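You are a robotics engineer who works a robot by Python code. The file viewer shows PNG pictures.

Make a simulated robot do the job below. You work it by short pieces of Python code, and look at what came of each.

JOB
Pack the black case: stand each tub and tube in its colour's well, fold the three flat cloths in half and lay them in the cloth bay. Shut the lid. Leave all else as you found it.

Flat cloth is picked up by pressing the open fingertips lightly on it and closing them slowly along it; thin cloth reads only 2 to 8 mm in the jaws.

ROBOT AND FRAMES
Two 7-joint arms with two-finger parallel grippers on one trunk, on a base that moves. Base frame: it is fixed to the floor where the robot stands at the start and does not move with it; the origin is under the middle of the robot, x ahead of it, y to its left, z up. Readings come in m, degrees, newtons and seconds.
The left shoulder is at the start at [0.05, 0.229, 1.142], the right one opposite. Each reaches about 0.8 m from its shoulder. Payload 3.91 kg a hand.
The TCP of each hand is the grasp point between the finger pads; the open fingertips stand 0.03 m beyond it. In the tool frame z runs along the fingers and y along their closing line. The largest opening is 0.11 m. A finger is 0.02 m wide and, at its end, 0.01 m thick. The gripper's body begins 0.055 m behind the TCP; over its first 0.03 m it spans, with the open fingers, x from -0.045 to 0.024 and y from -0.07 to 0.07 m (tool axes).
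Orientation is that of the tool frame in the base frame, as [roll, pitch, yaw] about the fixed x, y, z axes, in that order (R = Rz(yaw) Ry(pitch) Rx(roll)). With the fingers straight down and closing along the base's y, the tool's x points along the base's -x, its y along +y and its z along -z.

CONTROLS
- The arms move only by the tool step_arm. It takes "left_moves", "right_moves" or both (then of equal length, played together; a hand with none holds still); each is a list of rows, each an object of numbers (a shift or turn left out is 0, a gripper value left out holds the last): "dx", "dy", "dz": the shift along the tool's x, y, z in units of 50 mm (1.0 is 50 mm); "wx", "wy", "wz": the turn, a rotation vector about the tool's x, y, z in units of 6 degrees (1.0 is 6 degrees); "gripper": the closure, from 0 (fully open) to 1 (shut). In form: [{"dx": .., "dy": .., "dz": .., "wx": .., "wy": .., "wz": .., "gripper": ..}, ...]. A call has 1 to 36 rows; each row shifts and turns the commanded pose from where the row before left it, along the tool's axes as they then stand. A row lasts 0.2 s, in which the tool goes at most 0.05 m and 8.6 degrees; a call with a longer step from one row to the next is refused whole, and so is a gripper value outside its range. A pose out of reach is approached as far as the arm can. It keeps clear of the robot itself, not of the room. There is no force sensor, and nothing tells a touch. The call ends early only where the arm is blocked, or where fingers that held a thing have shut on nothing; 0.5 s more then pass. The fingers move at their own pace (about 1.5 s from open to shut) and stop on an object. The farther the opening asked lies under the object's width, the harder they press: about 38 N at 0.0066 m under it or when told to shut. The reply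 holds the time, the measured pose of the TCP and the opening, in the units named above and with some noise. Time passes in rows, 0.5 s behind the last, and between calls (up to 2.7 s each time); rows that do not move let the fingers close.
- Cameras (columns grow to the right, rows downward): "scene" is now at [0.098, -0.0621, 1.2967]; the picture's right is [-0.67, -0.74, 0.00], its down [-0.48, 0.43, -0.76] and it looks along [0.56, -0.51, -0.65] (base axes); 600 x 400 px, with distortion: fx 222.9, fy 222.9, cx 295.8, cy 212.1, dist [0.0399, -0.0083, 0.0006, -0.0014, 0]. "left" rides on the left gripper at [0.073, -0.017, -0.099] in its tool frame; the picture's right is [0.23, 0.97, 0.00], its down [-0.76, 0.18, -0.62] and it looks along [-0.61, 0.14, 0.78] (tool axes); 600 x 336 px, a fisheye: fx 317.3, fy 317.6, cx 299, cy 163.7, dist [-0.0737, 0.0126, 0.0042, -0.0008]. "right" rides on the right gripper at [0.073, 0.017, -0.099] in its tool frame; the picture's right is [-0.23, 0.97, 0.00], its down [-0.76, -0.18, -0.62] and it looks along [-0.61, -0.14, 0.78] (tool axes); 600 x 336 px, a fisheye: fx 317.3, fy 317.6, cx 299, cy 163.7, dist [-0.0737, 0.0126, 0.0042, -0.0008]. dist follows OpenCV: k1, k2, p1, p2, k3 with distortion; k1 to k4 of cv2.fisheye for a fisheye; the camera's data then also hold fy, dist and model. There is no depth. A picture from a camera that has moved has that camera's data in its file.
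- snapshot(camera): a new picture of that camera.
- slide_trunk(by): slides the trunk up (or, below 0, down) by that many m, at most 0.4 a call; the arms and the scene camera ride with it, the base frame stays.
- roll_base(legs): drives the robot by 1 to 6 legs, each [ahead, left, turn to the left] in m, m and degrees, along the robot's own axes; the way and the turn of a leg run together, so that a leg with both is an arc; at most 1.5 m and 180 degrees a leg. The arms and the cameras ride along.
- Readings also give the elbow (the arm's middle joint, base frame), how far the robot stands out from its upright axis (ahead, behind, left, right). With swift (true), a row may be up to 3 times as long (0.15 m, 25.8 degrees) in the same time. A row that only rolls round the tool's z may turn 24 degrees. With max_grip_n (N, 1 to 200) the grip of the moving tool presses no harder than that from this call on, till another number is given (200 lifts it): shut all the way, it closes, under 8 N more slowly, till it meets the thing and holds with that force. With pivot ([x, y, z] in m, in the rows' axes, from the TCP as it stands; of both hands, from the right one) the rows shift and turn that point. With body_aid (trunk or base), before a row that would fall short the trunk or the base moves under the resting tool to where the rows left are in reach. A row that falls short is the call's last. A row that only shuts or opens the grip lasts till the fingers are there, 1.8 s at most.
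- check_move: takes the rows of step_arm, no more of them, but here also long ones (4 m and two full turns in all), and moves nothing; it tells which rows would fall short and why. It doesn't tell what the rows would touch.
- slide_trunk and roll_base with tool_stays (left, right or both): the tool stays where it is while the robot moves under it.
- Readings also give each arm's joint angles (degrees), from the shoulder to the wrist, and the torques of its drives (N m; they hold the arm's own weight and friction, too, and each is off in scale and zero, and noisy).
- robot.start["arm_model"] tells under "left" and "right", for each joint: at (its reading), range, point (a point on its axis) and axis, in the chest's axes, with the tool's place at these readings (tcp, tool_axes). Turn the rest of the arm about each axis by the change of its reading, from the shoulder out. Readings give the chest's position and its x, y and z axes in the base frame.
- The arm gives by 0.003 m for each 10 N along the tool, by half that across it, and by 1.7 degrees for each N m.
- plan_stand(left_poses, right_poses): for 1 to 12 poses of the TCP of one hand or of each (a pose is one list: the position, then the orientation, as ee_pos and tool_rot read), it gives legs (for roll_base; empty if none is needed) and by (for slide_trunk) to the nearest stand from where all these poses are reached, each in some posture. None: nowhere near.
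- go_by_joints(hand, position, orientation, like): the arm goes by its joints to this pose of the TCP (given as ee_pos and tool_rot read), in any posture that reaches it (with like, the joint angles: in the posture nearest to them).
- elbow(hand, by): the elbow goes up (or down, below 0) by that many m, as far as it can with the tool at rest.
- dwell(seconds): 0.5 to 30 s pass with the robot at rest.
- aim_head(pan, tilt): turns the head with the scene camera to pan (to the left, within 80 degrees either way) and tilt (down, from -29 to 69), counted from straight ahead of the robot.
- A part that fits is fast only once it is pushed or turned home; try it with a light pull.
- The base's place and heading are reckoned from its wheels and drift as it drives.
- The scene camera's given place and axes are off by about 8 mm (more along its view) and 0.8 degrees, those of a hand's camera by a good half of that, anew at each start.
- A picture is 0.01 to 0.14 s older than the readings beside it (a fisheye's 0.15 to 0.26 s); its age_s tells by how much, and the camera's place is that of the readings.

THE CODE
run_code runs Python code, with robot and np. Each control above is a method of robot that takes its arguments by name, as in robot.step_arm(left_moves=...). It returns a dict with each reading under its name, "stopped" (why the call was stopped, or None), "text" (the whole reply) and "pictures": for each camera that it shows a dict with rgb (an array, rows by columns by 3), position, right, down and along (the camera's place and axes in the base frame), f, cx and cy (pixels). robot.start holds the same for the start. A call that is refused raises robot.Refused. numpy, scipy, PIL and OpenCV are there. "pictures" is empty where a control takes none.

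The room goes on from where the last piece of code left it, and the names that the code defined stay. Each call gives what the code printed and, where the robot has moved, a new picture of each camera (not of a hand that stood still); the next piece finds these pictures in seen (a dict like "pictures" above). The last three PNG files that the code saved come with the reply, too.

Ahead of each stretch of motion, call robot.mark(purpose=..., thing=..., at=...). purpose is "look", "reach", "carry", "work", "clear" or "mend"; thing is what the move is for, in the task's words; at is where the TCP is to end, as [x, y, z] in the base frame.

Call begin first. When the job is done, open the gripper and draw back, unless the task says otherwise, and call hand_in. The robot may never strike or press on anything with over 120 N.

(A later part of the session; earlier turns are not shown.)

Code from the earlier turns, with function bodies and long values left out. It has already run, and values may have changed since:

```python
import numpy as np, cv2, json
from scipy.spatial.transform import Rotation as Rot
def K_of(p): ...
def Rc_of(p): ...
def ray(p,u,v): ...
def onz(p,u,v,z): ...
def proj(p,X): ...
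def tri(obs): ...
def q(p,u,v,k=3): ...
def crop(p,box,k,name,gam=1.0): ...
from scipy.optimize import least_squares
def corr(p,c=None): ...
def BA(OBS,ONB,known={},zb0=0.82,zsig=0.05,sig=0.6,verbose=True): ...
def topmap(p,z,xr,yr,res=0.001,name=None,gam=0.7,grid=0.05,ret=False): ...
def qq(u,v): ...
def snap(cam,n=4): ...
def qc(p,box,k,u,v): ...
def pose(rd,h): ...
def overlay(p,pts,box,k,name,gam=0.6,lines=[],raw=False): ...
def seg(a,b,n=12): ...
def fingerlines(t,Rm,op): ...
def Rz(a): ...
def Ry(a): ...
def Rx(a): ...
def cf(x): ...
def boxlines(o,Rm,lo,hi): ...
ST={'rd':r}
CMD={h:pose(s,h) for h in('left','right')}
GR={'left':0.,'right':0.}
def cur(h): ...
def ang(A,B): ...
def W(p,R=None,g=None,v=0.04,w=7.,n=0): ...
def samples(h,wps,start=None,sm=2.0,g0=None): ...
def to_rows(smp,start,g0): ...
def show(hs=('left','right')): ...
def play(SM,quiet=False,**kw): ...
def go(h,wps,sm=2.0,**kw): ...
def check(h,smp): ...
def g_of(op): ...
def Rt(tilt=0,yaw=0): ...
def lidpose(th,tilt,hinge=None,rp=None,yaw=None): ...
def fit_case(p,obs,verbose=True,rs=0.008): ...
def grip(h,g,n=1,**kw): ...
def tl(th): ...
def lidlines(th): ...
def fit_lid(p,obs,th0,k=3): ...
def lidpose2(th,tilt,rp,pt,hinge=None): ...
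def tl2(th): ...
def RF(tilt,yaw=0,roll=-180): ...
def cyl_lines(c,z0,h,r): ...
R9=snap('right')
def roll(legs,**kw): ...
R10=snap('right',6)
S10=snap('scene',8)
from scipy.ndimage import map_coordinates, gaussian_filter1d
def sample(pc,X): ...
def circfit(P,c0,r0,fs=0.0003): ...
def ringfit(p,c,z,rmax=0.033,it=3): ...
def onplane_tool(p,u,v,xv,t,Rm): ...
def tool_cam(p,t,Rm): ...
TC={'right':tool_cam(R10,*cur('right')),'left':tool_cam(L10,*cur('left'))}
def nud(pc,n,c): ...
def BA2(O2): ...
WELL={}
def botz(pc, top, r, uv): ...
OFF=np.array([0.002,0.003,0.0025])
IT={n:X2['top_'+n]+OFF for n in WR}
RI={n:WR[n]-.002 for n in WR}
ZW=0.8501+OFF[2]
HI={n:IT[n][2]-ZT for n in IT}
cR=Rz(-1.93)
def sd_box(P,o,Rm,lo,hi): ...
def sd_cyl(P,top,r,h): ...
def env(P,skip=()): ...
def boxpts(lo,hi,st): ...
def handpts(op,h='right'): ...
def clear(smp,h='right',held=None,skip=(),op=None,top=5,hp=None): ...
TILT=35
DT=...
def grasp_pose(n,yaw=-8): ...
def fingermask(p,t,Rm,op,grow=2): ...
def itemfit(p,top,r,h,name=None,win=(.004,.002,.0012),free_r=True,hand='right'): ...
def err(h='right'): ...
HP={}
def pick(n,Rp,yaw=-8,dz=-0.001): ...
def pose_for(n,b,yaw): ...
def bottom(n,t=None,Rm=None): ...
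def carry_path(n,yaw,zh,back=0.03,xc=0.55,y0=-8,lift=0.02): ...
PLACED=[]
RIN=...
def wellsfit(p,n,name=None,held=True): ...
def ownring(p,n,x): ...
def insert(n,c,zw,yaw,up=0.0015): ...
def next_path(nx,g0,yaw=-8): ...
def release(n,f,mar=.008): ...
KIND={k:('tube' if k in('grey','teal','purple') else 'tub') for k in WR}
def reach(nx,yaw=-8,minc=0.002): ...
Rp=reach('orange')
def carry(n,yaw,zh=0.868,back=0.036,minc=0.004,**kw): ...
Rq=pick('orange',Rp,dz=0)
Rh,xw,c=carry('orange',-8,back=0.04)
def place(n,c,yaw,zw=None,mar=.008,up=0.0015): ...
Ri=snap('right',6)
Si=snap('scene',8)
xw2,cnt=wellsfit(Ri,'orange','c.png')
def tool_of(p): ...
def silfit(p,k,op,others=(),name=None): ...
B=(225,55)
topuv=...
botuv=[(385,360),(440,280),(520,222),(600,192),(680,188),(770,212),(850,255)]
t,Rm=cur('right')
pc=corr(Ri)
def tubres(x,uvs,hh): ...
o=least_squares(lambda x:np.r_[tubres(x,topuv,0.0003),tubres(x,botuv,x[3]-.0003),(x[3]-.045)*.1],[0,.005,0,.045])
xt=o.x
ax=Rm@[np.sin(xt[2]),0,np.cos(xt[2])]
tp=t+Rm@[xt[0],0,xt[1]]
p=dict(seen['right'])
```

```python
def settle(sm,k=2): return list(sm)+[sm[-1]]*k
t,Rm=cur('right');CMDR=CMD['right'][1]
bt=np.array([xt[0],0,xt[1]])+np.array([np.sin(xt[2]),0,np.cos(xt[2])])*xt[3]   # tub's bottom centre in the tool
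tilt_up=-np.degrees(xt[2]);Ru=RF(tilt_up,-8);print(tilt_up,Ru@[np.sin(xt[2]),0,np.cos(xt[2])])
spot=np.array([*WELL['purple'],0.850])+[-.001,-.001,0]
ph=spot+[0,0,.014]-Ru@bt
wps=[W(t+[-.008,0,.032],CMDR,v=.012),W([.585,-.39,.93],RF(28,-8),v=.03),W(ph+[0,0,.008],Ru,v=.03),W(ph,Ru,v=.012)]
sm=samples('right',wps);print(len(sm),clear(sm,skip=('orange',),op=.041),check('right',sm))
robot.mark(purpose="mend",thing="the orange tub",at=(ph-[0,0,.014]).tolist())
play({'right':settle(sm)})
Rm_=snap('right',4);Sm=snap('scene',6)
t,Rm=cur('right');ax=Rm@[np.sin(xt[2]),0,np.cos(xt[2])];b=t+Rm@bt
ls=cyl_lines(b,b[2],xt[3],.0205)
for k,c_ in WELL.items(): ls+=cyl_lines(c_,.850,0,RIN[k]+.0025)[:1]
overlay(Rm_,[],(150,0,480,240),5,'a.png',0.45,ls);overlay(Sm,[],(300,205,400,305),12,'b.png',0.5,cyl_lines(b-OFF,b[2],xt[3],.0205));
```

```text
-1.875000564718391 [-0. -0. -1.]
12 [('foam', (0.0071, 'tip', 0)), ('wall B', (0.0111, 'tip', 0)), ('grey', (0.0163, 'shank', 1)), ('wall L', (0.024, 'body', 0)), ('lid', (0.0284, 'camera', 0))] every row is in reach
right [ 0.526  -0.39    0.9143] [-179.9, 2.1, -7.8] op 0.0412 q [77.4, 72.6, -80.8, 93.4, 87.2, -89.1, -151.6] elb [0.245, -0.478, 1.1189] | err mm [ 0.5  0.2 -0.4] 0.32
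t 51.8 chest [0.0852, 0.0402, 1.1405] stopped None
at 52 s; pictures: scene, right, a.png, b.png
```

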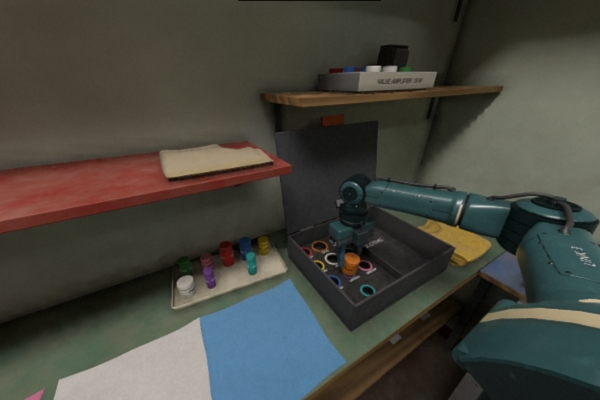

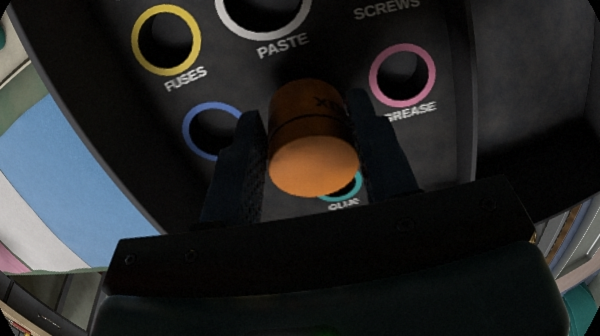

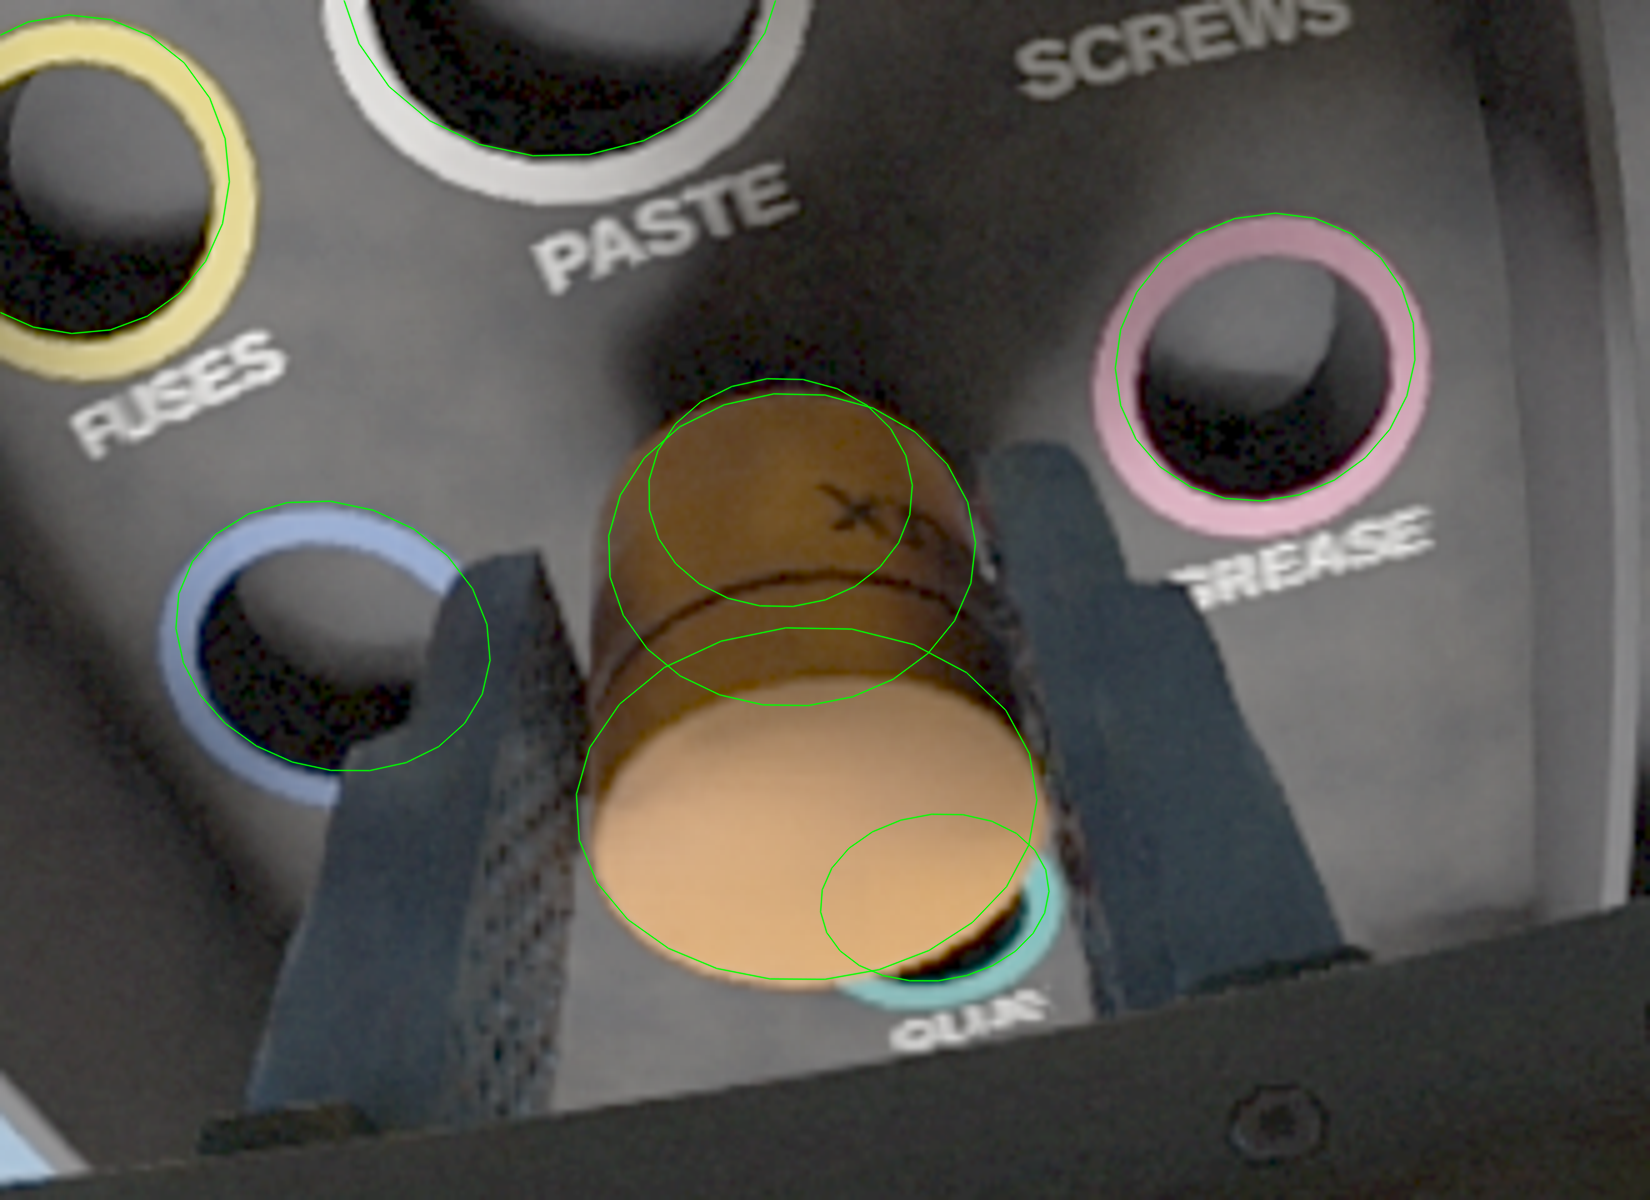

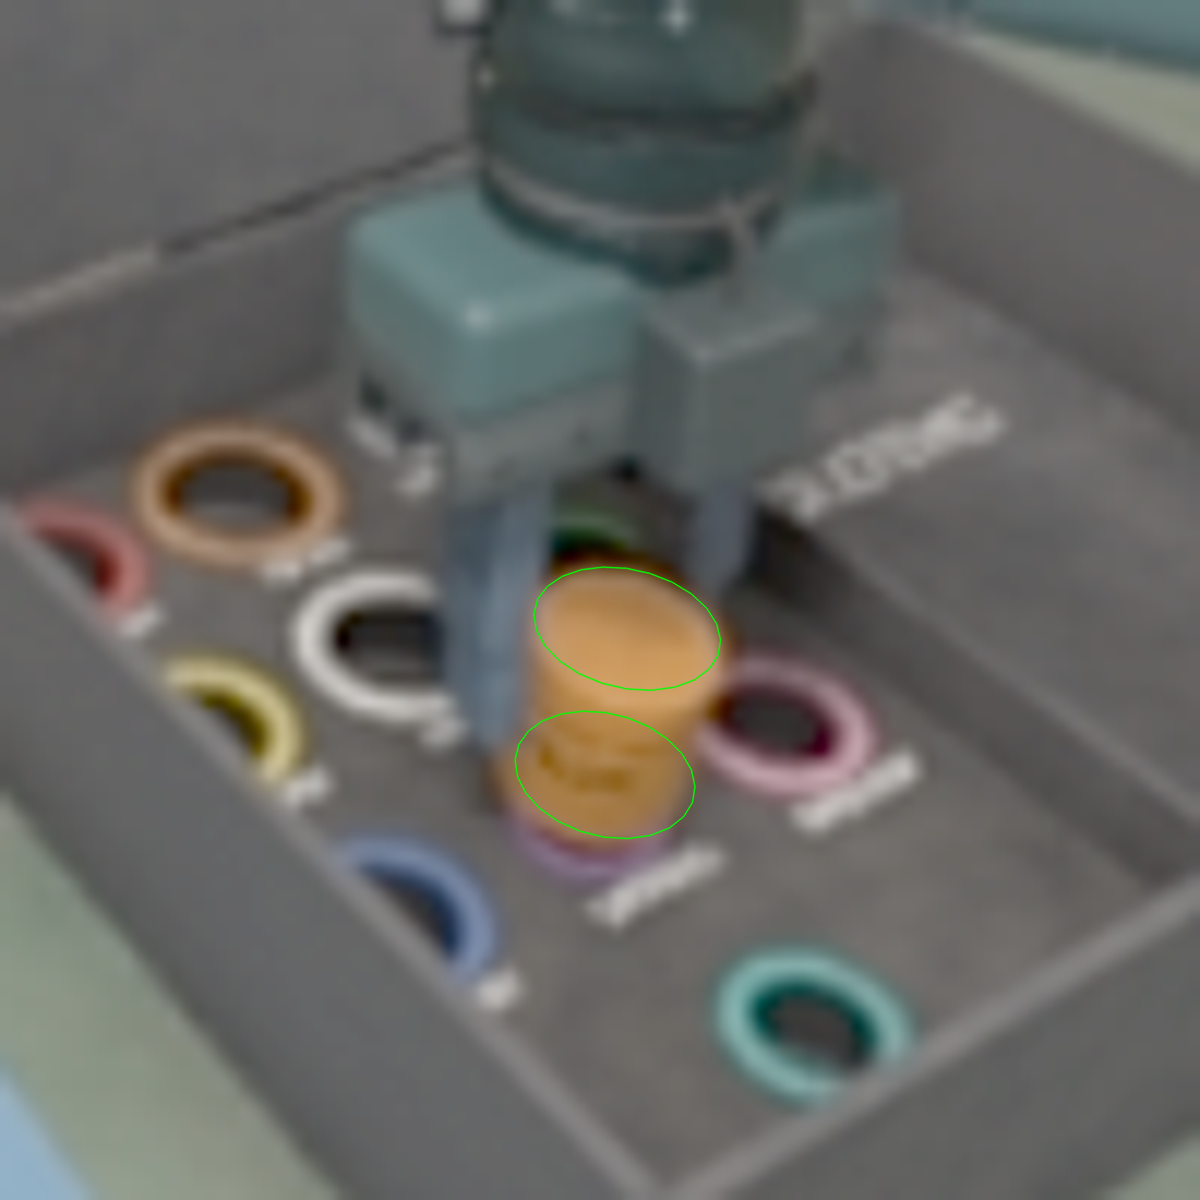

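```python
B=(150,0);pc=corr(Rm_);t,Rm=cur('right')
topuv=[(594,850),(610,905),(660,955),(730,982),(800,988),(880,972),(960,940),(1025,880),(1030,760),(970,702),(900,678),(830,675),(740,693),(660,740),(610,795)]
def tubres(x,uvs,hh,r=.0204):
    ax=np.array([np.sin(x[2]),0,np.cos(x[2])]);c=np.array([x[0],0,x[1]])+ax*hh;out=[]
    for uv in uvs:
        o_,d=ray(pc,*qc(Rm_,B,5,*uv)[1:]);o_=Rm.T@(o_-t);d=Rm.T@d;P=o_+d*((c-o_)@ax)/(d@ax);out.append(np.linalg.norm(P-c)-r)
    return out
o=least_squares(lambda x:tubres(x,topuv,0.0003),[-.01,.005,0.1]);print(o.x,np.degrees(o.x[2]),np.round(o.fun*1000,1))
xw3,cnt=wellsfit(Rm_,'purple',held=False)
crop(Rm_,(250,65,380,205),10,'a.png',0.35)
```

```text
[-0.015   0.0075  0.1305] 7.478717618567263 [-0.1  0.2  0.6  0.6  0.2 -0.8 -0.4  0.1  0.7  0.9  0.7  0.2 -0.4 -1.  -0.6]
wells offset mm [-2.97  1.11 -2.53] {'yellow': 72, 'white': 33, 'blue': 41, 'purple': 2, 'pink': 69, 'teal': 22} med res 0.29
at 52 s; pictures: a.png
```

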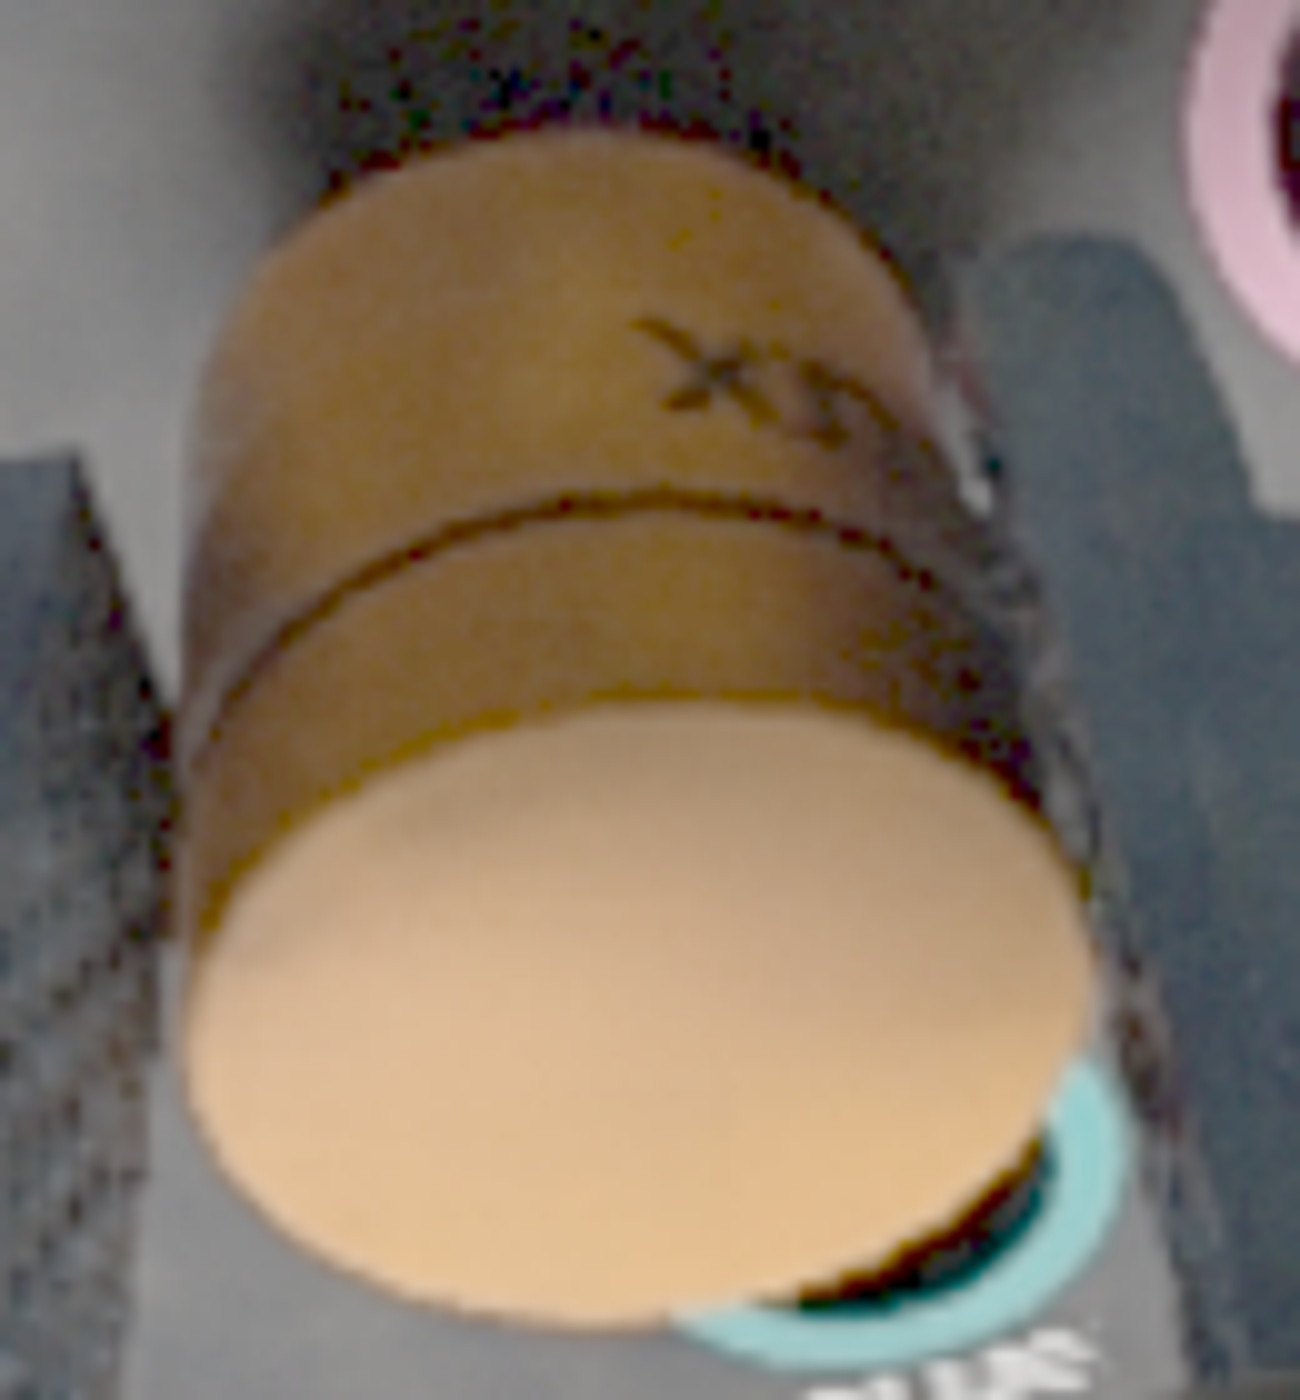

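```python
p0,R0=CMD['right']
go('right',[W([p0[0]+.001,p0[1]+.001,0.9045],R0,v=.007)],sm=1.2,quiet=True)
grip('right',g_of(0.057),quiet=True,max_grip_n=200)
HI['orange']=0.0446
IT['orange']=np.array([0.5145,-0.3875,0.850+HI['orange']])
pg,Rg=grasp_pose('orange',-8)
sm=samples('right',[W(pg-0.008*Rg[:,2],Rg,v=.01,w=7.5)],sm=1.5);print(clear(sm,op=.057))
play({'right':settle(sm)})
Rp=snap('right');f=itemfit(Rp,IT['orange'],RI['orange'],HI['orange'],'a.png',win=(.007,.003,.0012));print((f[0]-IT['orange'])*1000,f[1:])
IT['orange']=f[0];PLACED.append('orange');xw4,cnt=wellsfit(Rp,'purple','b.png',held=False);PLACED.remove('orange')
```

```text
[('orange', (0.008, 'tip', 5)), ('foam', (0.0223, 'tip', 0)), ('wall F', (0.0338, 'motor', 6)), ('wall L', (0.0389, 'body', 6)), ('bench', (0.0514, 'tip', 0))]
right [ 0.5027 -0.3853  0.9121] [179.8, -35.2, -8.0] op 0.0571 q [67.5, 94.2, -83.6, 123.5, 54.5, -50.4, -128.4] elb [0.134, -0.499, 1.1439] | err mm [ 0.7  0.4 -0.5] 0.28
t 55.4 chest [0.0851, 0.0402, 1.1405] stopped None
[ 3.3362 -1.7826  0.    ] (np.float64(0.020981643737825694), 90, 0.00010181174293079007)
wells offset mm [-0.22 -1.35 -1.57] {'yellow': 72, 'white': 54, 'green': 34, 'blue': 10, 'pink': 43} med res 0.1
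at 55 s; pictures: scene, right, a.png, b.png
```

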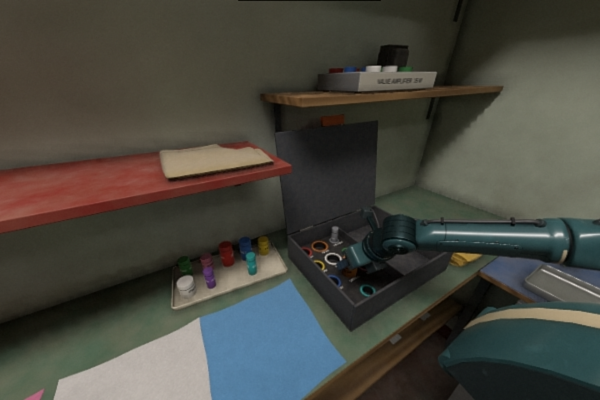

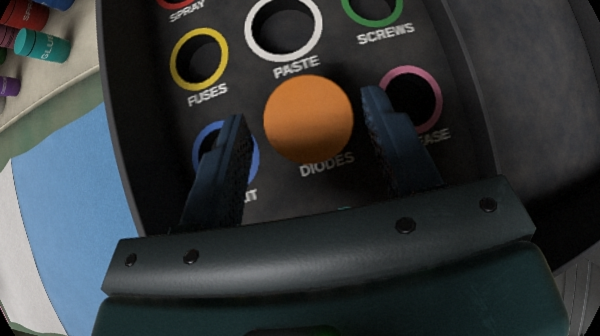

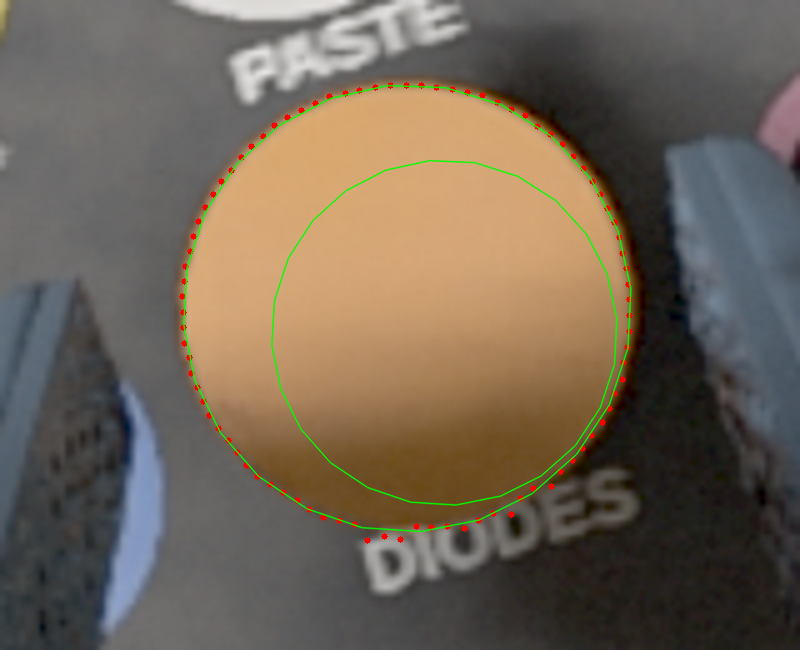

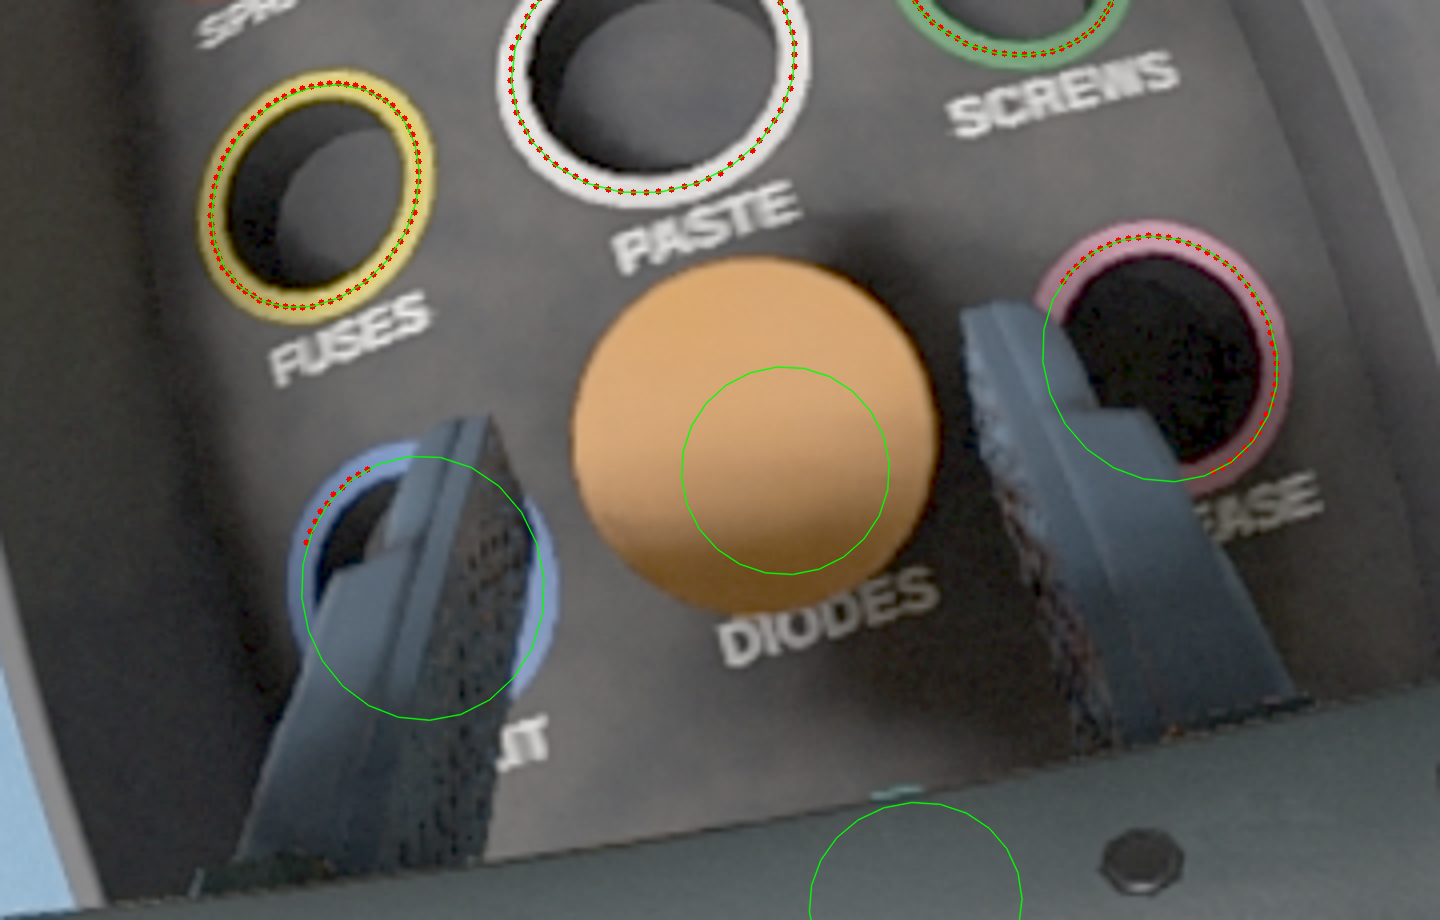

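```python
GI={'red':(3,0),'orange':(3,1),'grey':(3,2),'yellow':(2,0),'white':(2,1),'green':(2,2),'blue':(1,0),'purple':(1,1),'pink':(1,2),'teal':(0,1)}
def ringedges(p,x,op,cyl=(),zw=None):
    pc=corr(p);t,Rm=tool_of(p);m=fingermask(p,t,Rm,op,3).astype(np.uint8)
    for tp,r,h in cyl: cv2.fillConvexPoly(m,cv2.convexHull(np.round(proj(pc,np.concatenate(cyl_lines(tp,tp[2]-h,h,r)))).astype(np.int32)),1)
    m=m>0;a=np.linspace(0,2*np.pi,72,endpoint=False);U=np.stack([np.cos(a),np.sin(a)],1);dd=np.arange(-.008,.008,.0001);E=[]
    for k,c in WELL.items():
        Xg=np.concatenate([c+x[:2]+U[:,None]*(RIN[k]+.0025+dd)[None,:,None],np.full((72,len(dd),1),ZW+x[2])],-1)
        v,ok=sample(pc,Xg);uv=proj(pc,Xg.reshape(-1,3)).reshape(72,len(dd),2);ui=np.round(uv).astype(int)
        bad=m[np.clip(ui[...,1],0,335),np.clip(ui[...,0],0,599)]|~ok
        g=np.gradient(gaussian_filter1d(v.max(-1),3,axis=1),axis=1);sc=np.roll(g,25,1)-np.roll(g,-25,1);sc[:,np.abs(dd)>.002]=-9
        for i in range(72):
            j=sc[i].argmax()
            if min(g[i,j-25],-g[i,j+25])>0.3 and not bad[i,j-30:j+30].any(): E.append((k,ray(pc,*uv[i,j])[1]))
    return pc['position'],E
views=[ringedges(R10,np.zeros(3),.1),ringedges(R9,np.array([.001,0,0]),.1),ringedges(Rp,xw4,.057,[(IT['orange'],.023,.046),(IT['grey'],.012,.05)]),ringedges(Rm_,xw3,.041,[(np.array([.512,-.388,.908]),.028,.046),(IT['grey'],.012,.05)])]
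ks=list(GI)
def gf(x):
    px=x[0];py=.0611;rad=dict(zip(ks,x[1:11]));res=[]
    for i,(o_,E) in enumerate(views):
        v=x[11+6*i:17+6*i];Rv=Rot.from_rotvec(v[3:]).as_matrix();O=np.array([d for k,d in E])@Rv.T;o2=o_+v[:3]
        Pp=o2+O*((ZW-o2[2])/O[:,2])[:,None]
        Cc=np.array([np.array([*WELL['white'],0])+cR@[(GI[k][0]-2)*px,-(GI[k][1]-1)*py,0] for k,d in E])
        res.append(np.hypot(*(Pp-Cc)[:,:2].T)-[rad[k] for k,d in E])
    return np.concatenate(res)
o=least_squares(gf,np.r_[.0702,[RIN[k]+.0025 for k in ks],np.zeros(24)],loss='cauchy',f_scale=.0002,x_scale='jac')
print(o.x[:11],np.median(np.abs(o.fun)))
for i,nm in enumerate(('R10','R9','Rp','Rm_')): print(nm,o.x[11+6*i:14+6*i]*1000,np.degrees(o.x[14+6*i:17+6*i]),len(views[i][1]))
GRID=o.x.copy()
```

```text
[0.0701 0.0221 0.0246 0.014  0.0201 0.0231 0.0181 0.0211 0.0156 0.0191 0.0166] 9.505156525340015e-05
R10 [3.1689 2.886  2.286 ] [-0.4607  0.5589 -0.039 ] 663
R9 [1.8894 1.4343 1.8186] [-0.246   0.3777  0.1025] 442
Rp [1.1767 1.9905 2.0299] [-0.2343  0.284   0.1185] 224
Rm_ [3.4817 1.7709 2.6739] [-0.8386  0.1424  0.1664] 218
at 55 s; pictures: none, as the robot has not moved
```

```python
for k in GI:
    WELL[k]=(np.array([*WELL['white'],0])+cR@[(GI[k][0]-2)*GRID[0],-(GI[k][1]-1)*.0611,0])[:2] if k!='white' else WELL[k]
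for k,rr in zip(ks,GRID[1:11]): RIN[k]=rr-.0025
ZW=0.851;ZF=ZW-.022;ZT=0.8268
for k in IT:
    if k not in('grey','orange'): HI[k]=IT[k][2]-ZT
HI['grey']=.0722;IT['grey'][2]=ZF+HI['grey'];HI['orange']=.0464;IT['orange'][2]=ZW+HI['orange']
DT['orange']=DT['white']=.0015;GRIPN=25
def pick(n,Rp,yaw=-8,win=(.004,.002,.0012)):
    f=itemfit(Rp,IT[n],RI[n],HI[n],win=win);print('fit',(f[0]-IT[n])*1000,f[1:])
    assert np.linalg.norm(f[0]-IT[n])<0.005 and abs(f[1]-RI[n])<0.0012 and f[2]>20
    IT[n]=f[0]
    pg,Rg=grasp_pose(n,yaw);sm=samples('right',[W(pg-err(),Rg,v=.016)],sm=1.5)
    print(clear(sm,top=4))
    play({'right':sm},quiet=True);grip('right',1.0,max_grip_n=GRIPN)
    Rq=snap('right');t,Rm=cur('right')
    f=itemfit(Rq,IT[n],RI[n],HI[n],'a.png');HP[n]=Rm.T@(f[0]-t);print('in hand',HP[n],f[1:],'shift',(f[0]-IT[n])*1000)
    assert abs(ST['rd']['right_opening']-2*RI[n])<0.003 and abs(HP[n][1])<0.001
    return Rq
def aim(n):
    Rh=snap('right');t,Rm=cur('right')
    f=itemfit(Rh,t+Rm@HP[n],RI[n],HI[n]);print('slip',np.round((Rm.T@(f[0]-t)-HP[n])*1000,2),f[1:])
    xw,cnt=wellsfit(Rh,n,'b.png');c=ownring(Rh,n,xw)
    c=c+(f[0][2]-ZW)*np.array([-.0079,-.0052]);print('aim vs model mm',np.round((c-WELL[n])*1000,2))
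    return Rh,xw,c
n='orange';Rq=pick(n,Rp)
b=bottom(n,*CMD['right']);hov=np.array([*WELL[n],0.865])-0.04*Rz(-8)[:,0]
sm=samples('right',[W(*pose_for(n,b+[0,0,.014],-8),v=.014),W(*pose_for(n,hov,-8),v=.03)]);print(clear(sm,held=n,skip=(n,),op=.041,hp=HP[n]))
robot.mark(purpose="carry",thing="the orange tub",at=pose_for(n,[*WELL[n],ZF],-8)[0].tolist())
play({'right':settle(sm)});Rh,xw,c=aim(n)
```

```text
fit [-0.2823 -0.2058  0.    ] (np.float64(0.020579409451103384), 90, 9.769314404567062e-05)
[('orange', (0.0071, 'tip', 0)), ('foam', (0.0266, 'tip', 2)), ('wall F', (0.0346, 'motor', 0)), ('wall L', (0.0367, 'body', 2))]
right [ 0.5095 -0.3885  0.9074] [179.9, -35.2, -8.1] op 0.0409 q [67.2, 93.0, -83.7, 121.6, 54.5, -49.8, -128.9] elb [0.14, -0.4992, 1.1409] | err mm [ 0.6  0.3 -0.5] 0.27
t 57.4 chest [0.0851, 0.0402, 1.1405] stopped None
in hand [0.0012 0.0003 0.0131] (np.float64(0.020539078236021063), 59, 0.00013434500972231075) shift [ 0.3484 -0.4905  0.    ]
[('foam', (0.0297, 'tip', 0)), ('grey', (0.0329, 'tip', 6)), ('wall F', (0.0387, 'motor', 0)), ('wall L', (0.0391, 'body', 0)), ('wall B', (0.0513, 'item', 6))]
right [ 0.6089 -0.3854  0.9215] [-179.9, -35.2, -8.2] op 0.0409 q [74.5, 76.3, -83.5, 102.6, 60.9, -54.7, -136.3] elb [0.226, -0.4851, 1.1181] | err mm [ 0.7 -0.1  0.1] 0.26
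t 59.4 chest [0.0852, 0.0404, 1.1411] stopped None
slip [ 0.   -0.16  0.  ] (np.float64(0.020439860883994326), 59, 0.00011347348509520815)
wells offset mm [ 0.03 -0.65 -0.04] {'red': 53, 'orange': 45, 'grey': 30, 'yellow': 9, 'white': 8, 'green': 46} med res 0.19
own ring [ 0.09 -0.1 ] 76
aim vs model mm [-0.35 -1.06]
at 59 s; pictures: scene, right, a.png, b.png
```

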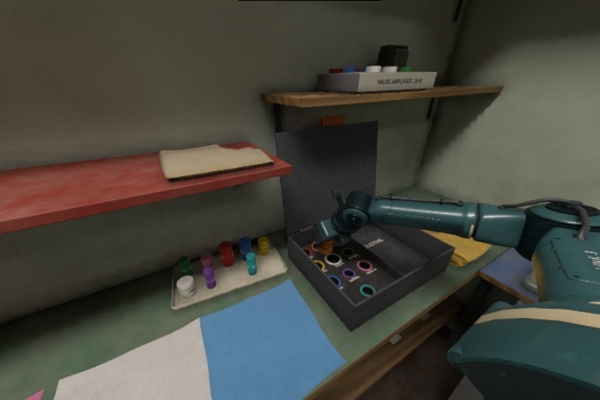

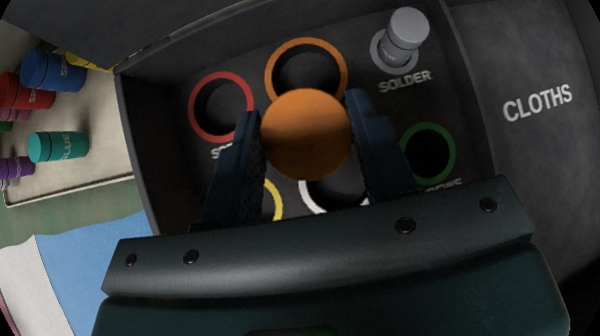

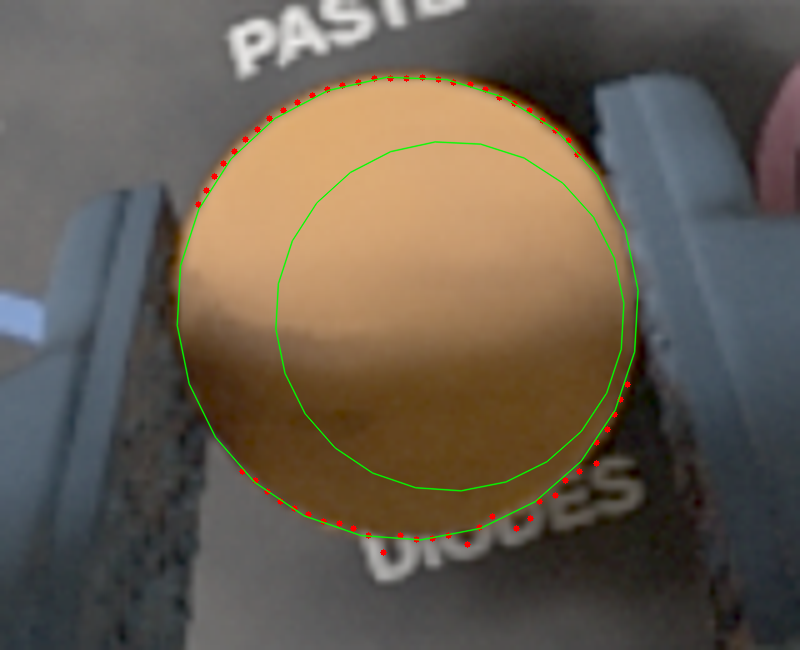

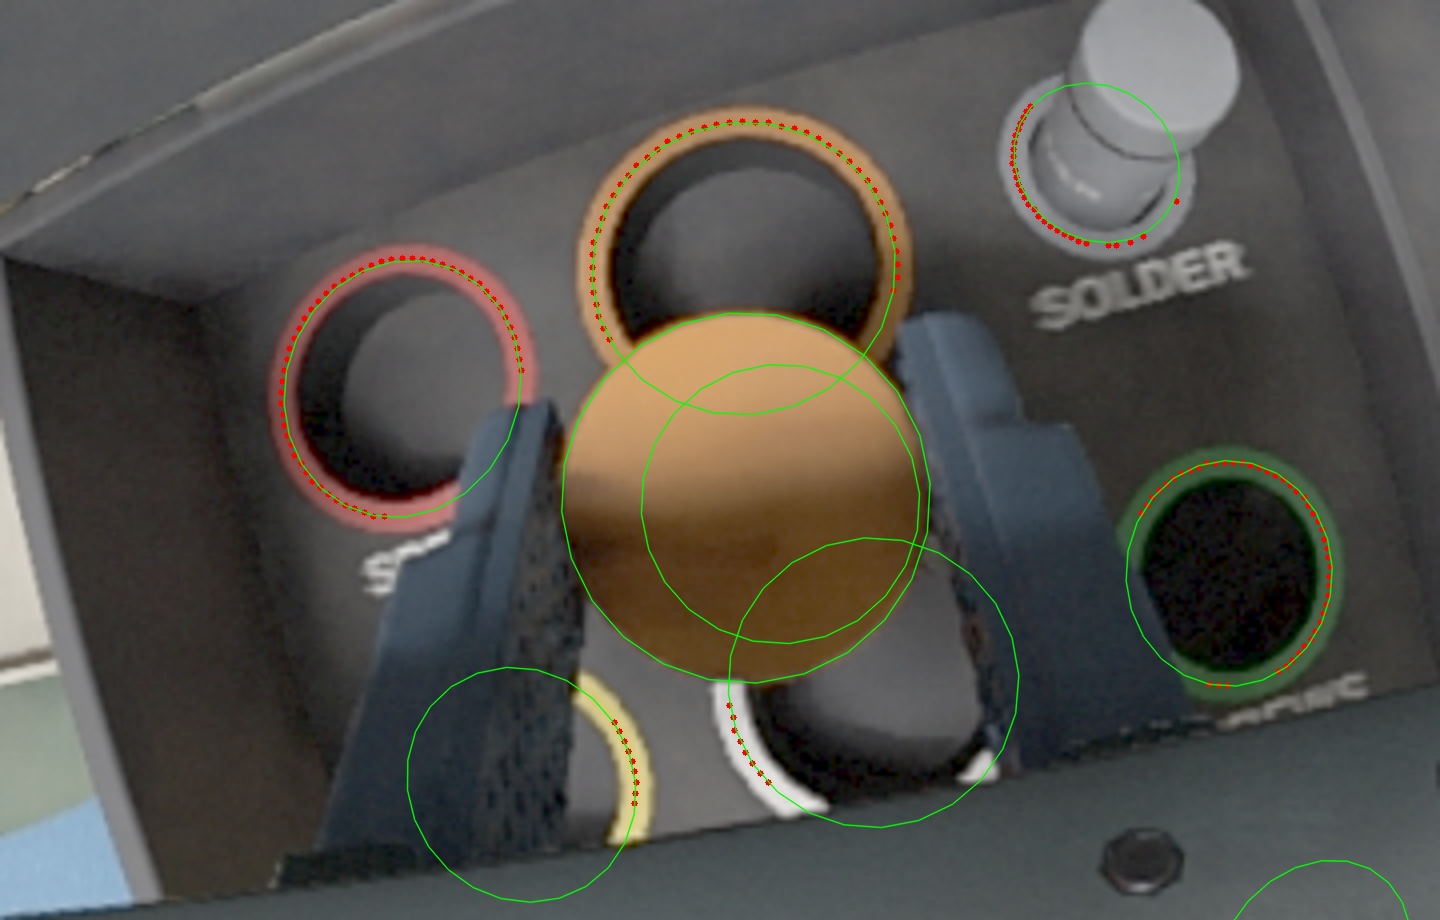

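```python
def over(n,c,yaw,dz=0.005):
    b=bottom(n);e=err();wps=[]
    if b[2]>ZW+0.03: wps+=[W(pose_for(n,[*c,b[2]-.004],yaw)[0]-e,RF(TILT,yaw),v=.02),W(pose_for(n,[*c,ZW+.016],yaw)[0]-e,v=.022),W(pose_for(n,[*c,ZW+dz],yaw)[0]-e,v=.012)]
    else: wps+=[W(pose_for(n,[*c,ZW+dz+.003],yaw)[0]-e,RF(TILT,yaw),v=.017),W(pose_for(n,[*c,ZW+dz],yaw)[0]-e,v=.008)]
    sm=samples('right',wps,sm=1.4);cl=clear(sm,held=n,skip=(n,),op=2*RI[n],hp=HP[n],top=4);print(cl);assert cl[0][1][0]>0.001
    play({'right':settle(sm,1)});Ro=snap('right');t,Rm=cur('right')
    xw,cnt=wellsfit(Ro,n,'b.png');c2=WELL[n]+xw[:2]+((t+Rm@HP[n])[2]-ZW)*np.array([-.0079,-.0052])
    print('bottom-aim mm',np.round((bottom(n)[:2]-c)*1000,2),'second aim - first',np.round((c2-c)*1000,2))
    return c2,sum(cnt.values())
def lower(n,c,yaw,z,v=.008):
    e=err();sm=samples('right',[W(pose_for(n,[*c,z],yaw)[0]-e,v=v)],sm=1.2);print(clear(sm,held=n,skip=(n,),op=2*RI[n],hp=HP[n],top=3))
    play({'right':sm},quiet=True);t,Rm=cur('right');Ri=snap('right')
    f=itemfit(Ri,t+Rm@HP[n],RI[n],HI[n],'a.png');sl=Rm.T@(f[0]-t)-HP[n];de=err()-e
    print('slip mm',np.round(sl*1000,2),'r',round(f[1],4),f[2],'top vs aim',np.round((f[0][:2]-c)*1000,1),'err change',np.round(de*1000,1))
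    ok=np.linalg.norm(sl)<0.0008 and np.linalg.norm(de)<0.0015 and abs(f[1]-RI[n])<0.0006
    return f,ok
c2,k=over('orange',c,-8)
assert np.linalg.norm(c2-c)<0.001
c=(c+c2)/2
f,ok=lower('orange',c,-8,ZW-0.003,v=.006);print(ok)
```

```text
[('wall B', (0.0125, 'item', 4)), ('grey', (0.0205, 'tip', 4)), ('lid', (0.025, 'tip', 4)), ('foam', (0.031, 'tip', 4))]
right [ 0.6476 -0.3921  0.9124] [-179.9, -35.1, -8.2] op 0.0409 q [74.2, 69.8, -83.0, 92.3, 62.8, -53.2, -140.8] elb [0.2569, -0.4729, 1.1092] | err mm [ 0.8 -0.3  0. ] 0.19
t 60.8 chest [0.0852, 0.0404, 1.1411] stopped None
wells offset mm [ 0.17 -1.24  0.17] {'red': 28, 'grey': 13} med res 0.1
bottom-aim mm [ 0.15 -0.18] second aim - first [ 0.11 -0.45]
[('wall B', (0.0125, 'item', 0)), ('grey', (0.0177, 'shank', 2)), ('foam', (0.0231, 'tip', 2))]
slip mm [-0.09 -0.15 -0.06] r 0.0204 59 top vs aim [-0.1  0. ] err change [-0.  -0.1 -0.1]
True
at 62 s; pictures: scene, right, b.png, a.png
```

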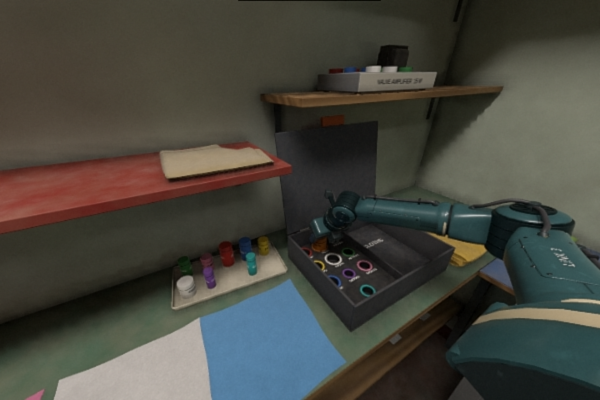

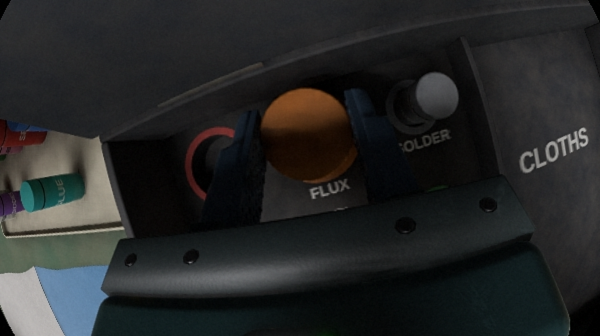

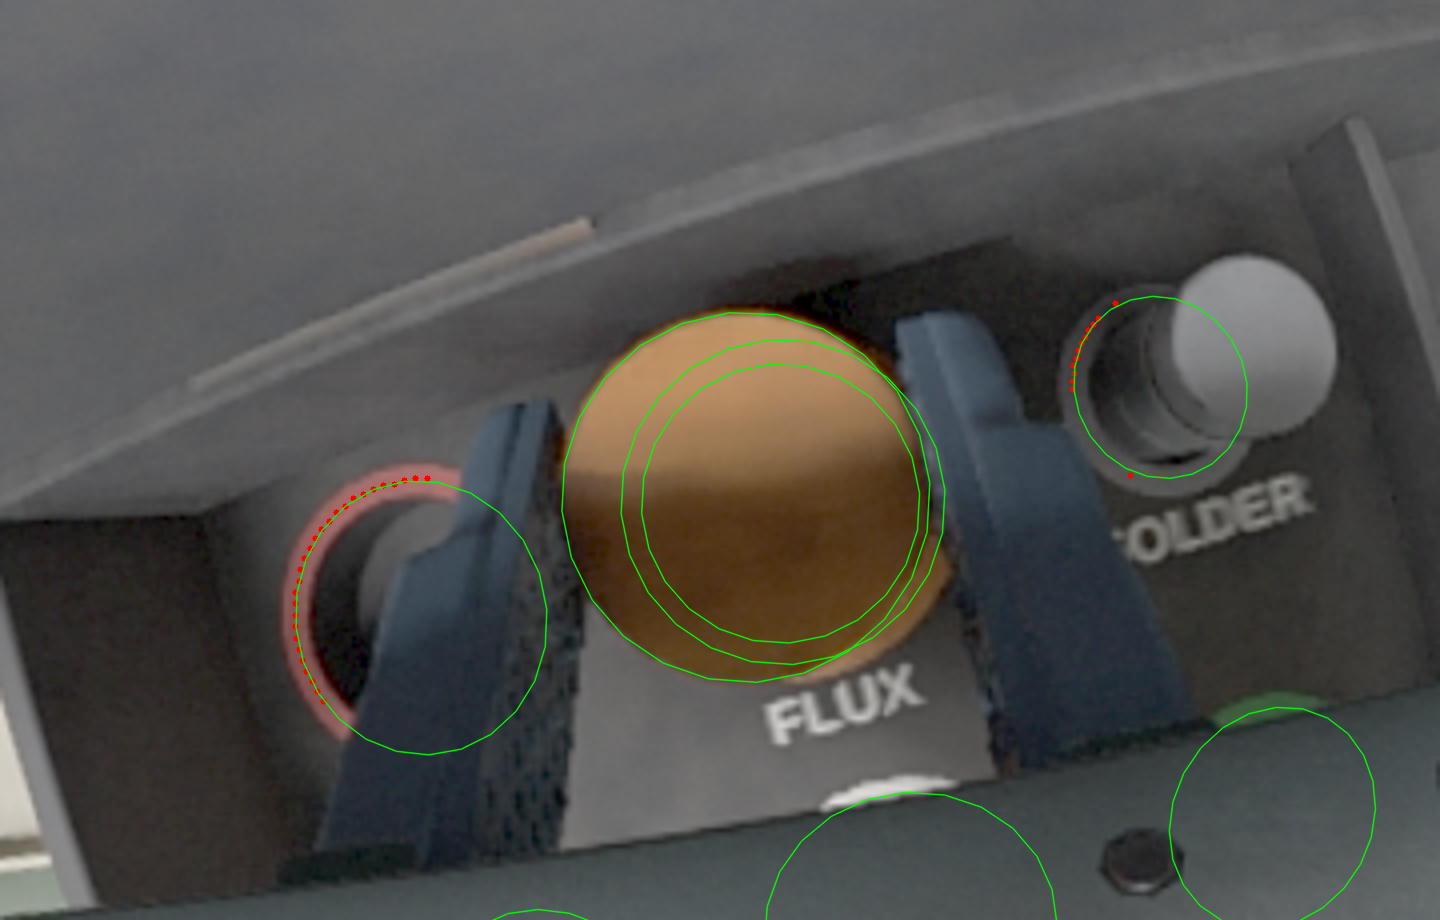

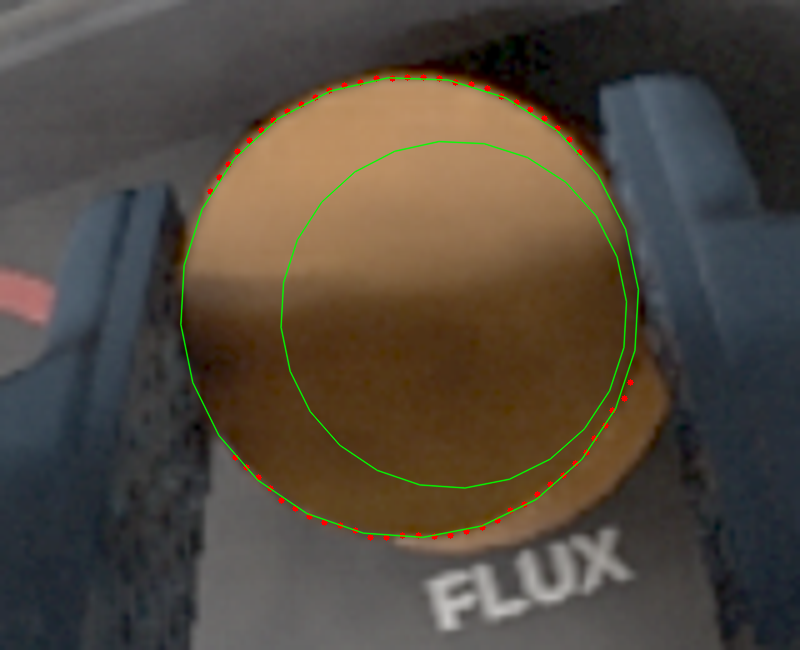

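```python
def reach(nx,yaw=-8,minc=0.002):
    sm,pg,Rg=next_path(nx,GR['right'],yaw);full=sm+samples('right',[W(pg,Rg,v=.01)],start=sm[-1][:2],g0=sm[-1][2])
    cl=clear(full,top=6);ck=check('right',full);print(len(sm),cl,ck)
    assert ck.startswith('every') and min(v[0] for k,v in cl if k not in(PLACED[-1],nx) and v[2]>0)>minc
    robot.mark(purpose="reach",thing=f"the {nx} {KIND[nx]}",at=pg.tolist())
    play({'right':settle(sm,1)});Rp=snap('right');ls=[]
    for k,c in IT.items(): ls+=cyl_lines(c,c[2]-HI[k],HI[k],RI[k])
    overlay(Rp,[],(0,0,600,336),2,'c.png',0.55,ls)
    f=itemfit(Rp,IT[nx],RI[nx],HI[nx],'a.png');print('fit',(f[0]-IT[nx])*1000,f[1:])
    return Rp
f,ok=lower('orange',c,-8,ZF+0.0015,v=.009);assert ok
release('orange',f)
Rp=reach('red')
```

```text
[('foam', (0.0057, 'tip', 3)), ('wall B', (0.0126, 'item', 3)), ('grey', (0.0166, 'shank', 1))]
slip mm [-0.01 -0.02 -0.01] r 0.0204 60 top vs aim [-0.3  0.7] err change [-0.3  0.7  0.2]
opened to 0.049
15 [('red shelf', (-0.0052, 'wrist', 11)), ('orange', (0.0039, 'tip', 0)), ('red', (0.0045, 'tip', 17)), ('blue', (0.0093, 'tip', 18)), ('foam', (0.0108, 'tip', 0)), ('pink', (0.0114, 'tip', 20))] every row is in reach
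Traceback (most recent call last):
  File "code51", line 13, in <module>
    Rp=reach('red')
  File "code51", line 4, in reach
    assert ck.startswith('every') and min(v[0] for k,v in cl if k not in(PLACED[-1],nx) and v[2]>0)>minc
           ^^^^^^^^^^^^^^^^^^^^^^^^^^^^^^^^^^^^^^^^^^^^^^^^^^^^^^^^^^^^^^^^^^^^^^^^^^^^^^^^^^^^^^^^^^^^^
AssertionError
at 64 s; pictures: scene, right, a.png
```

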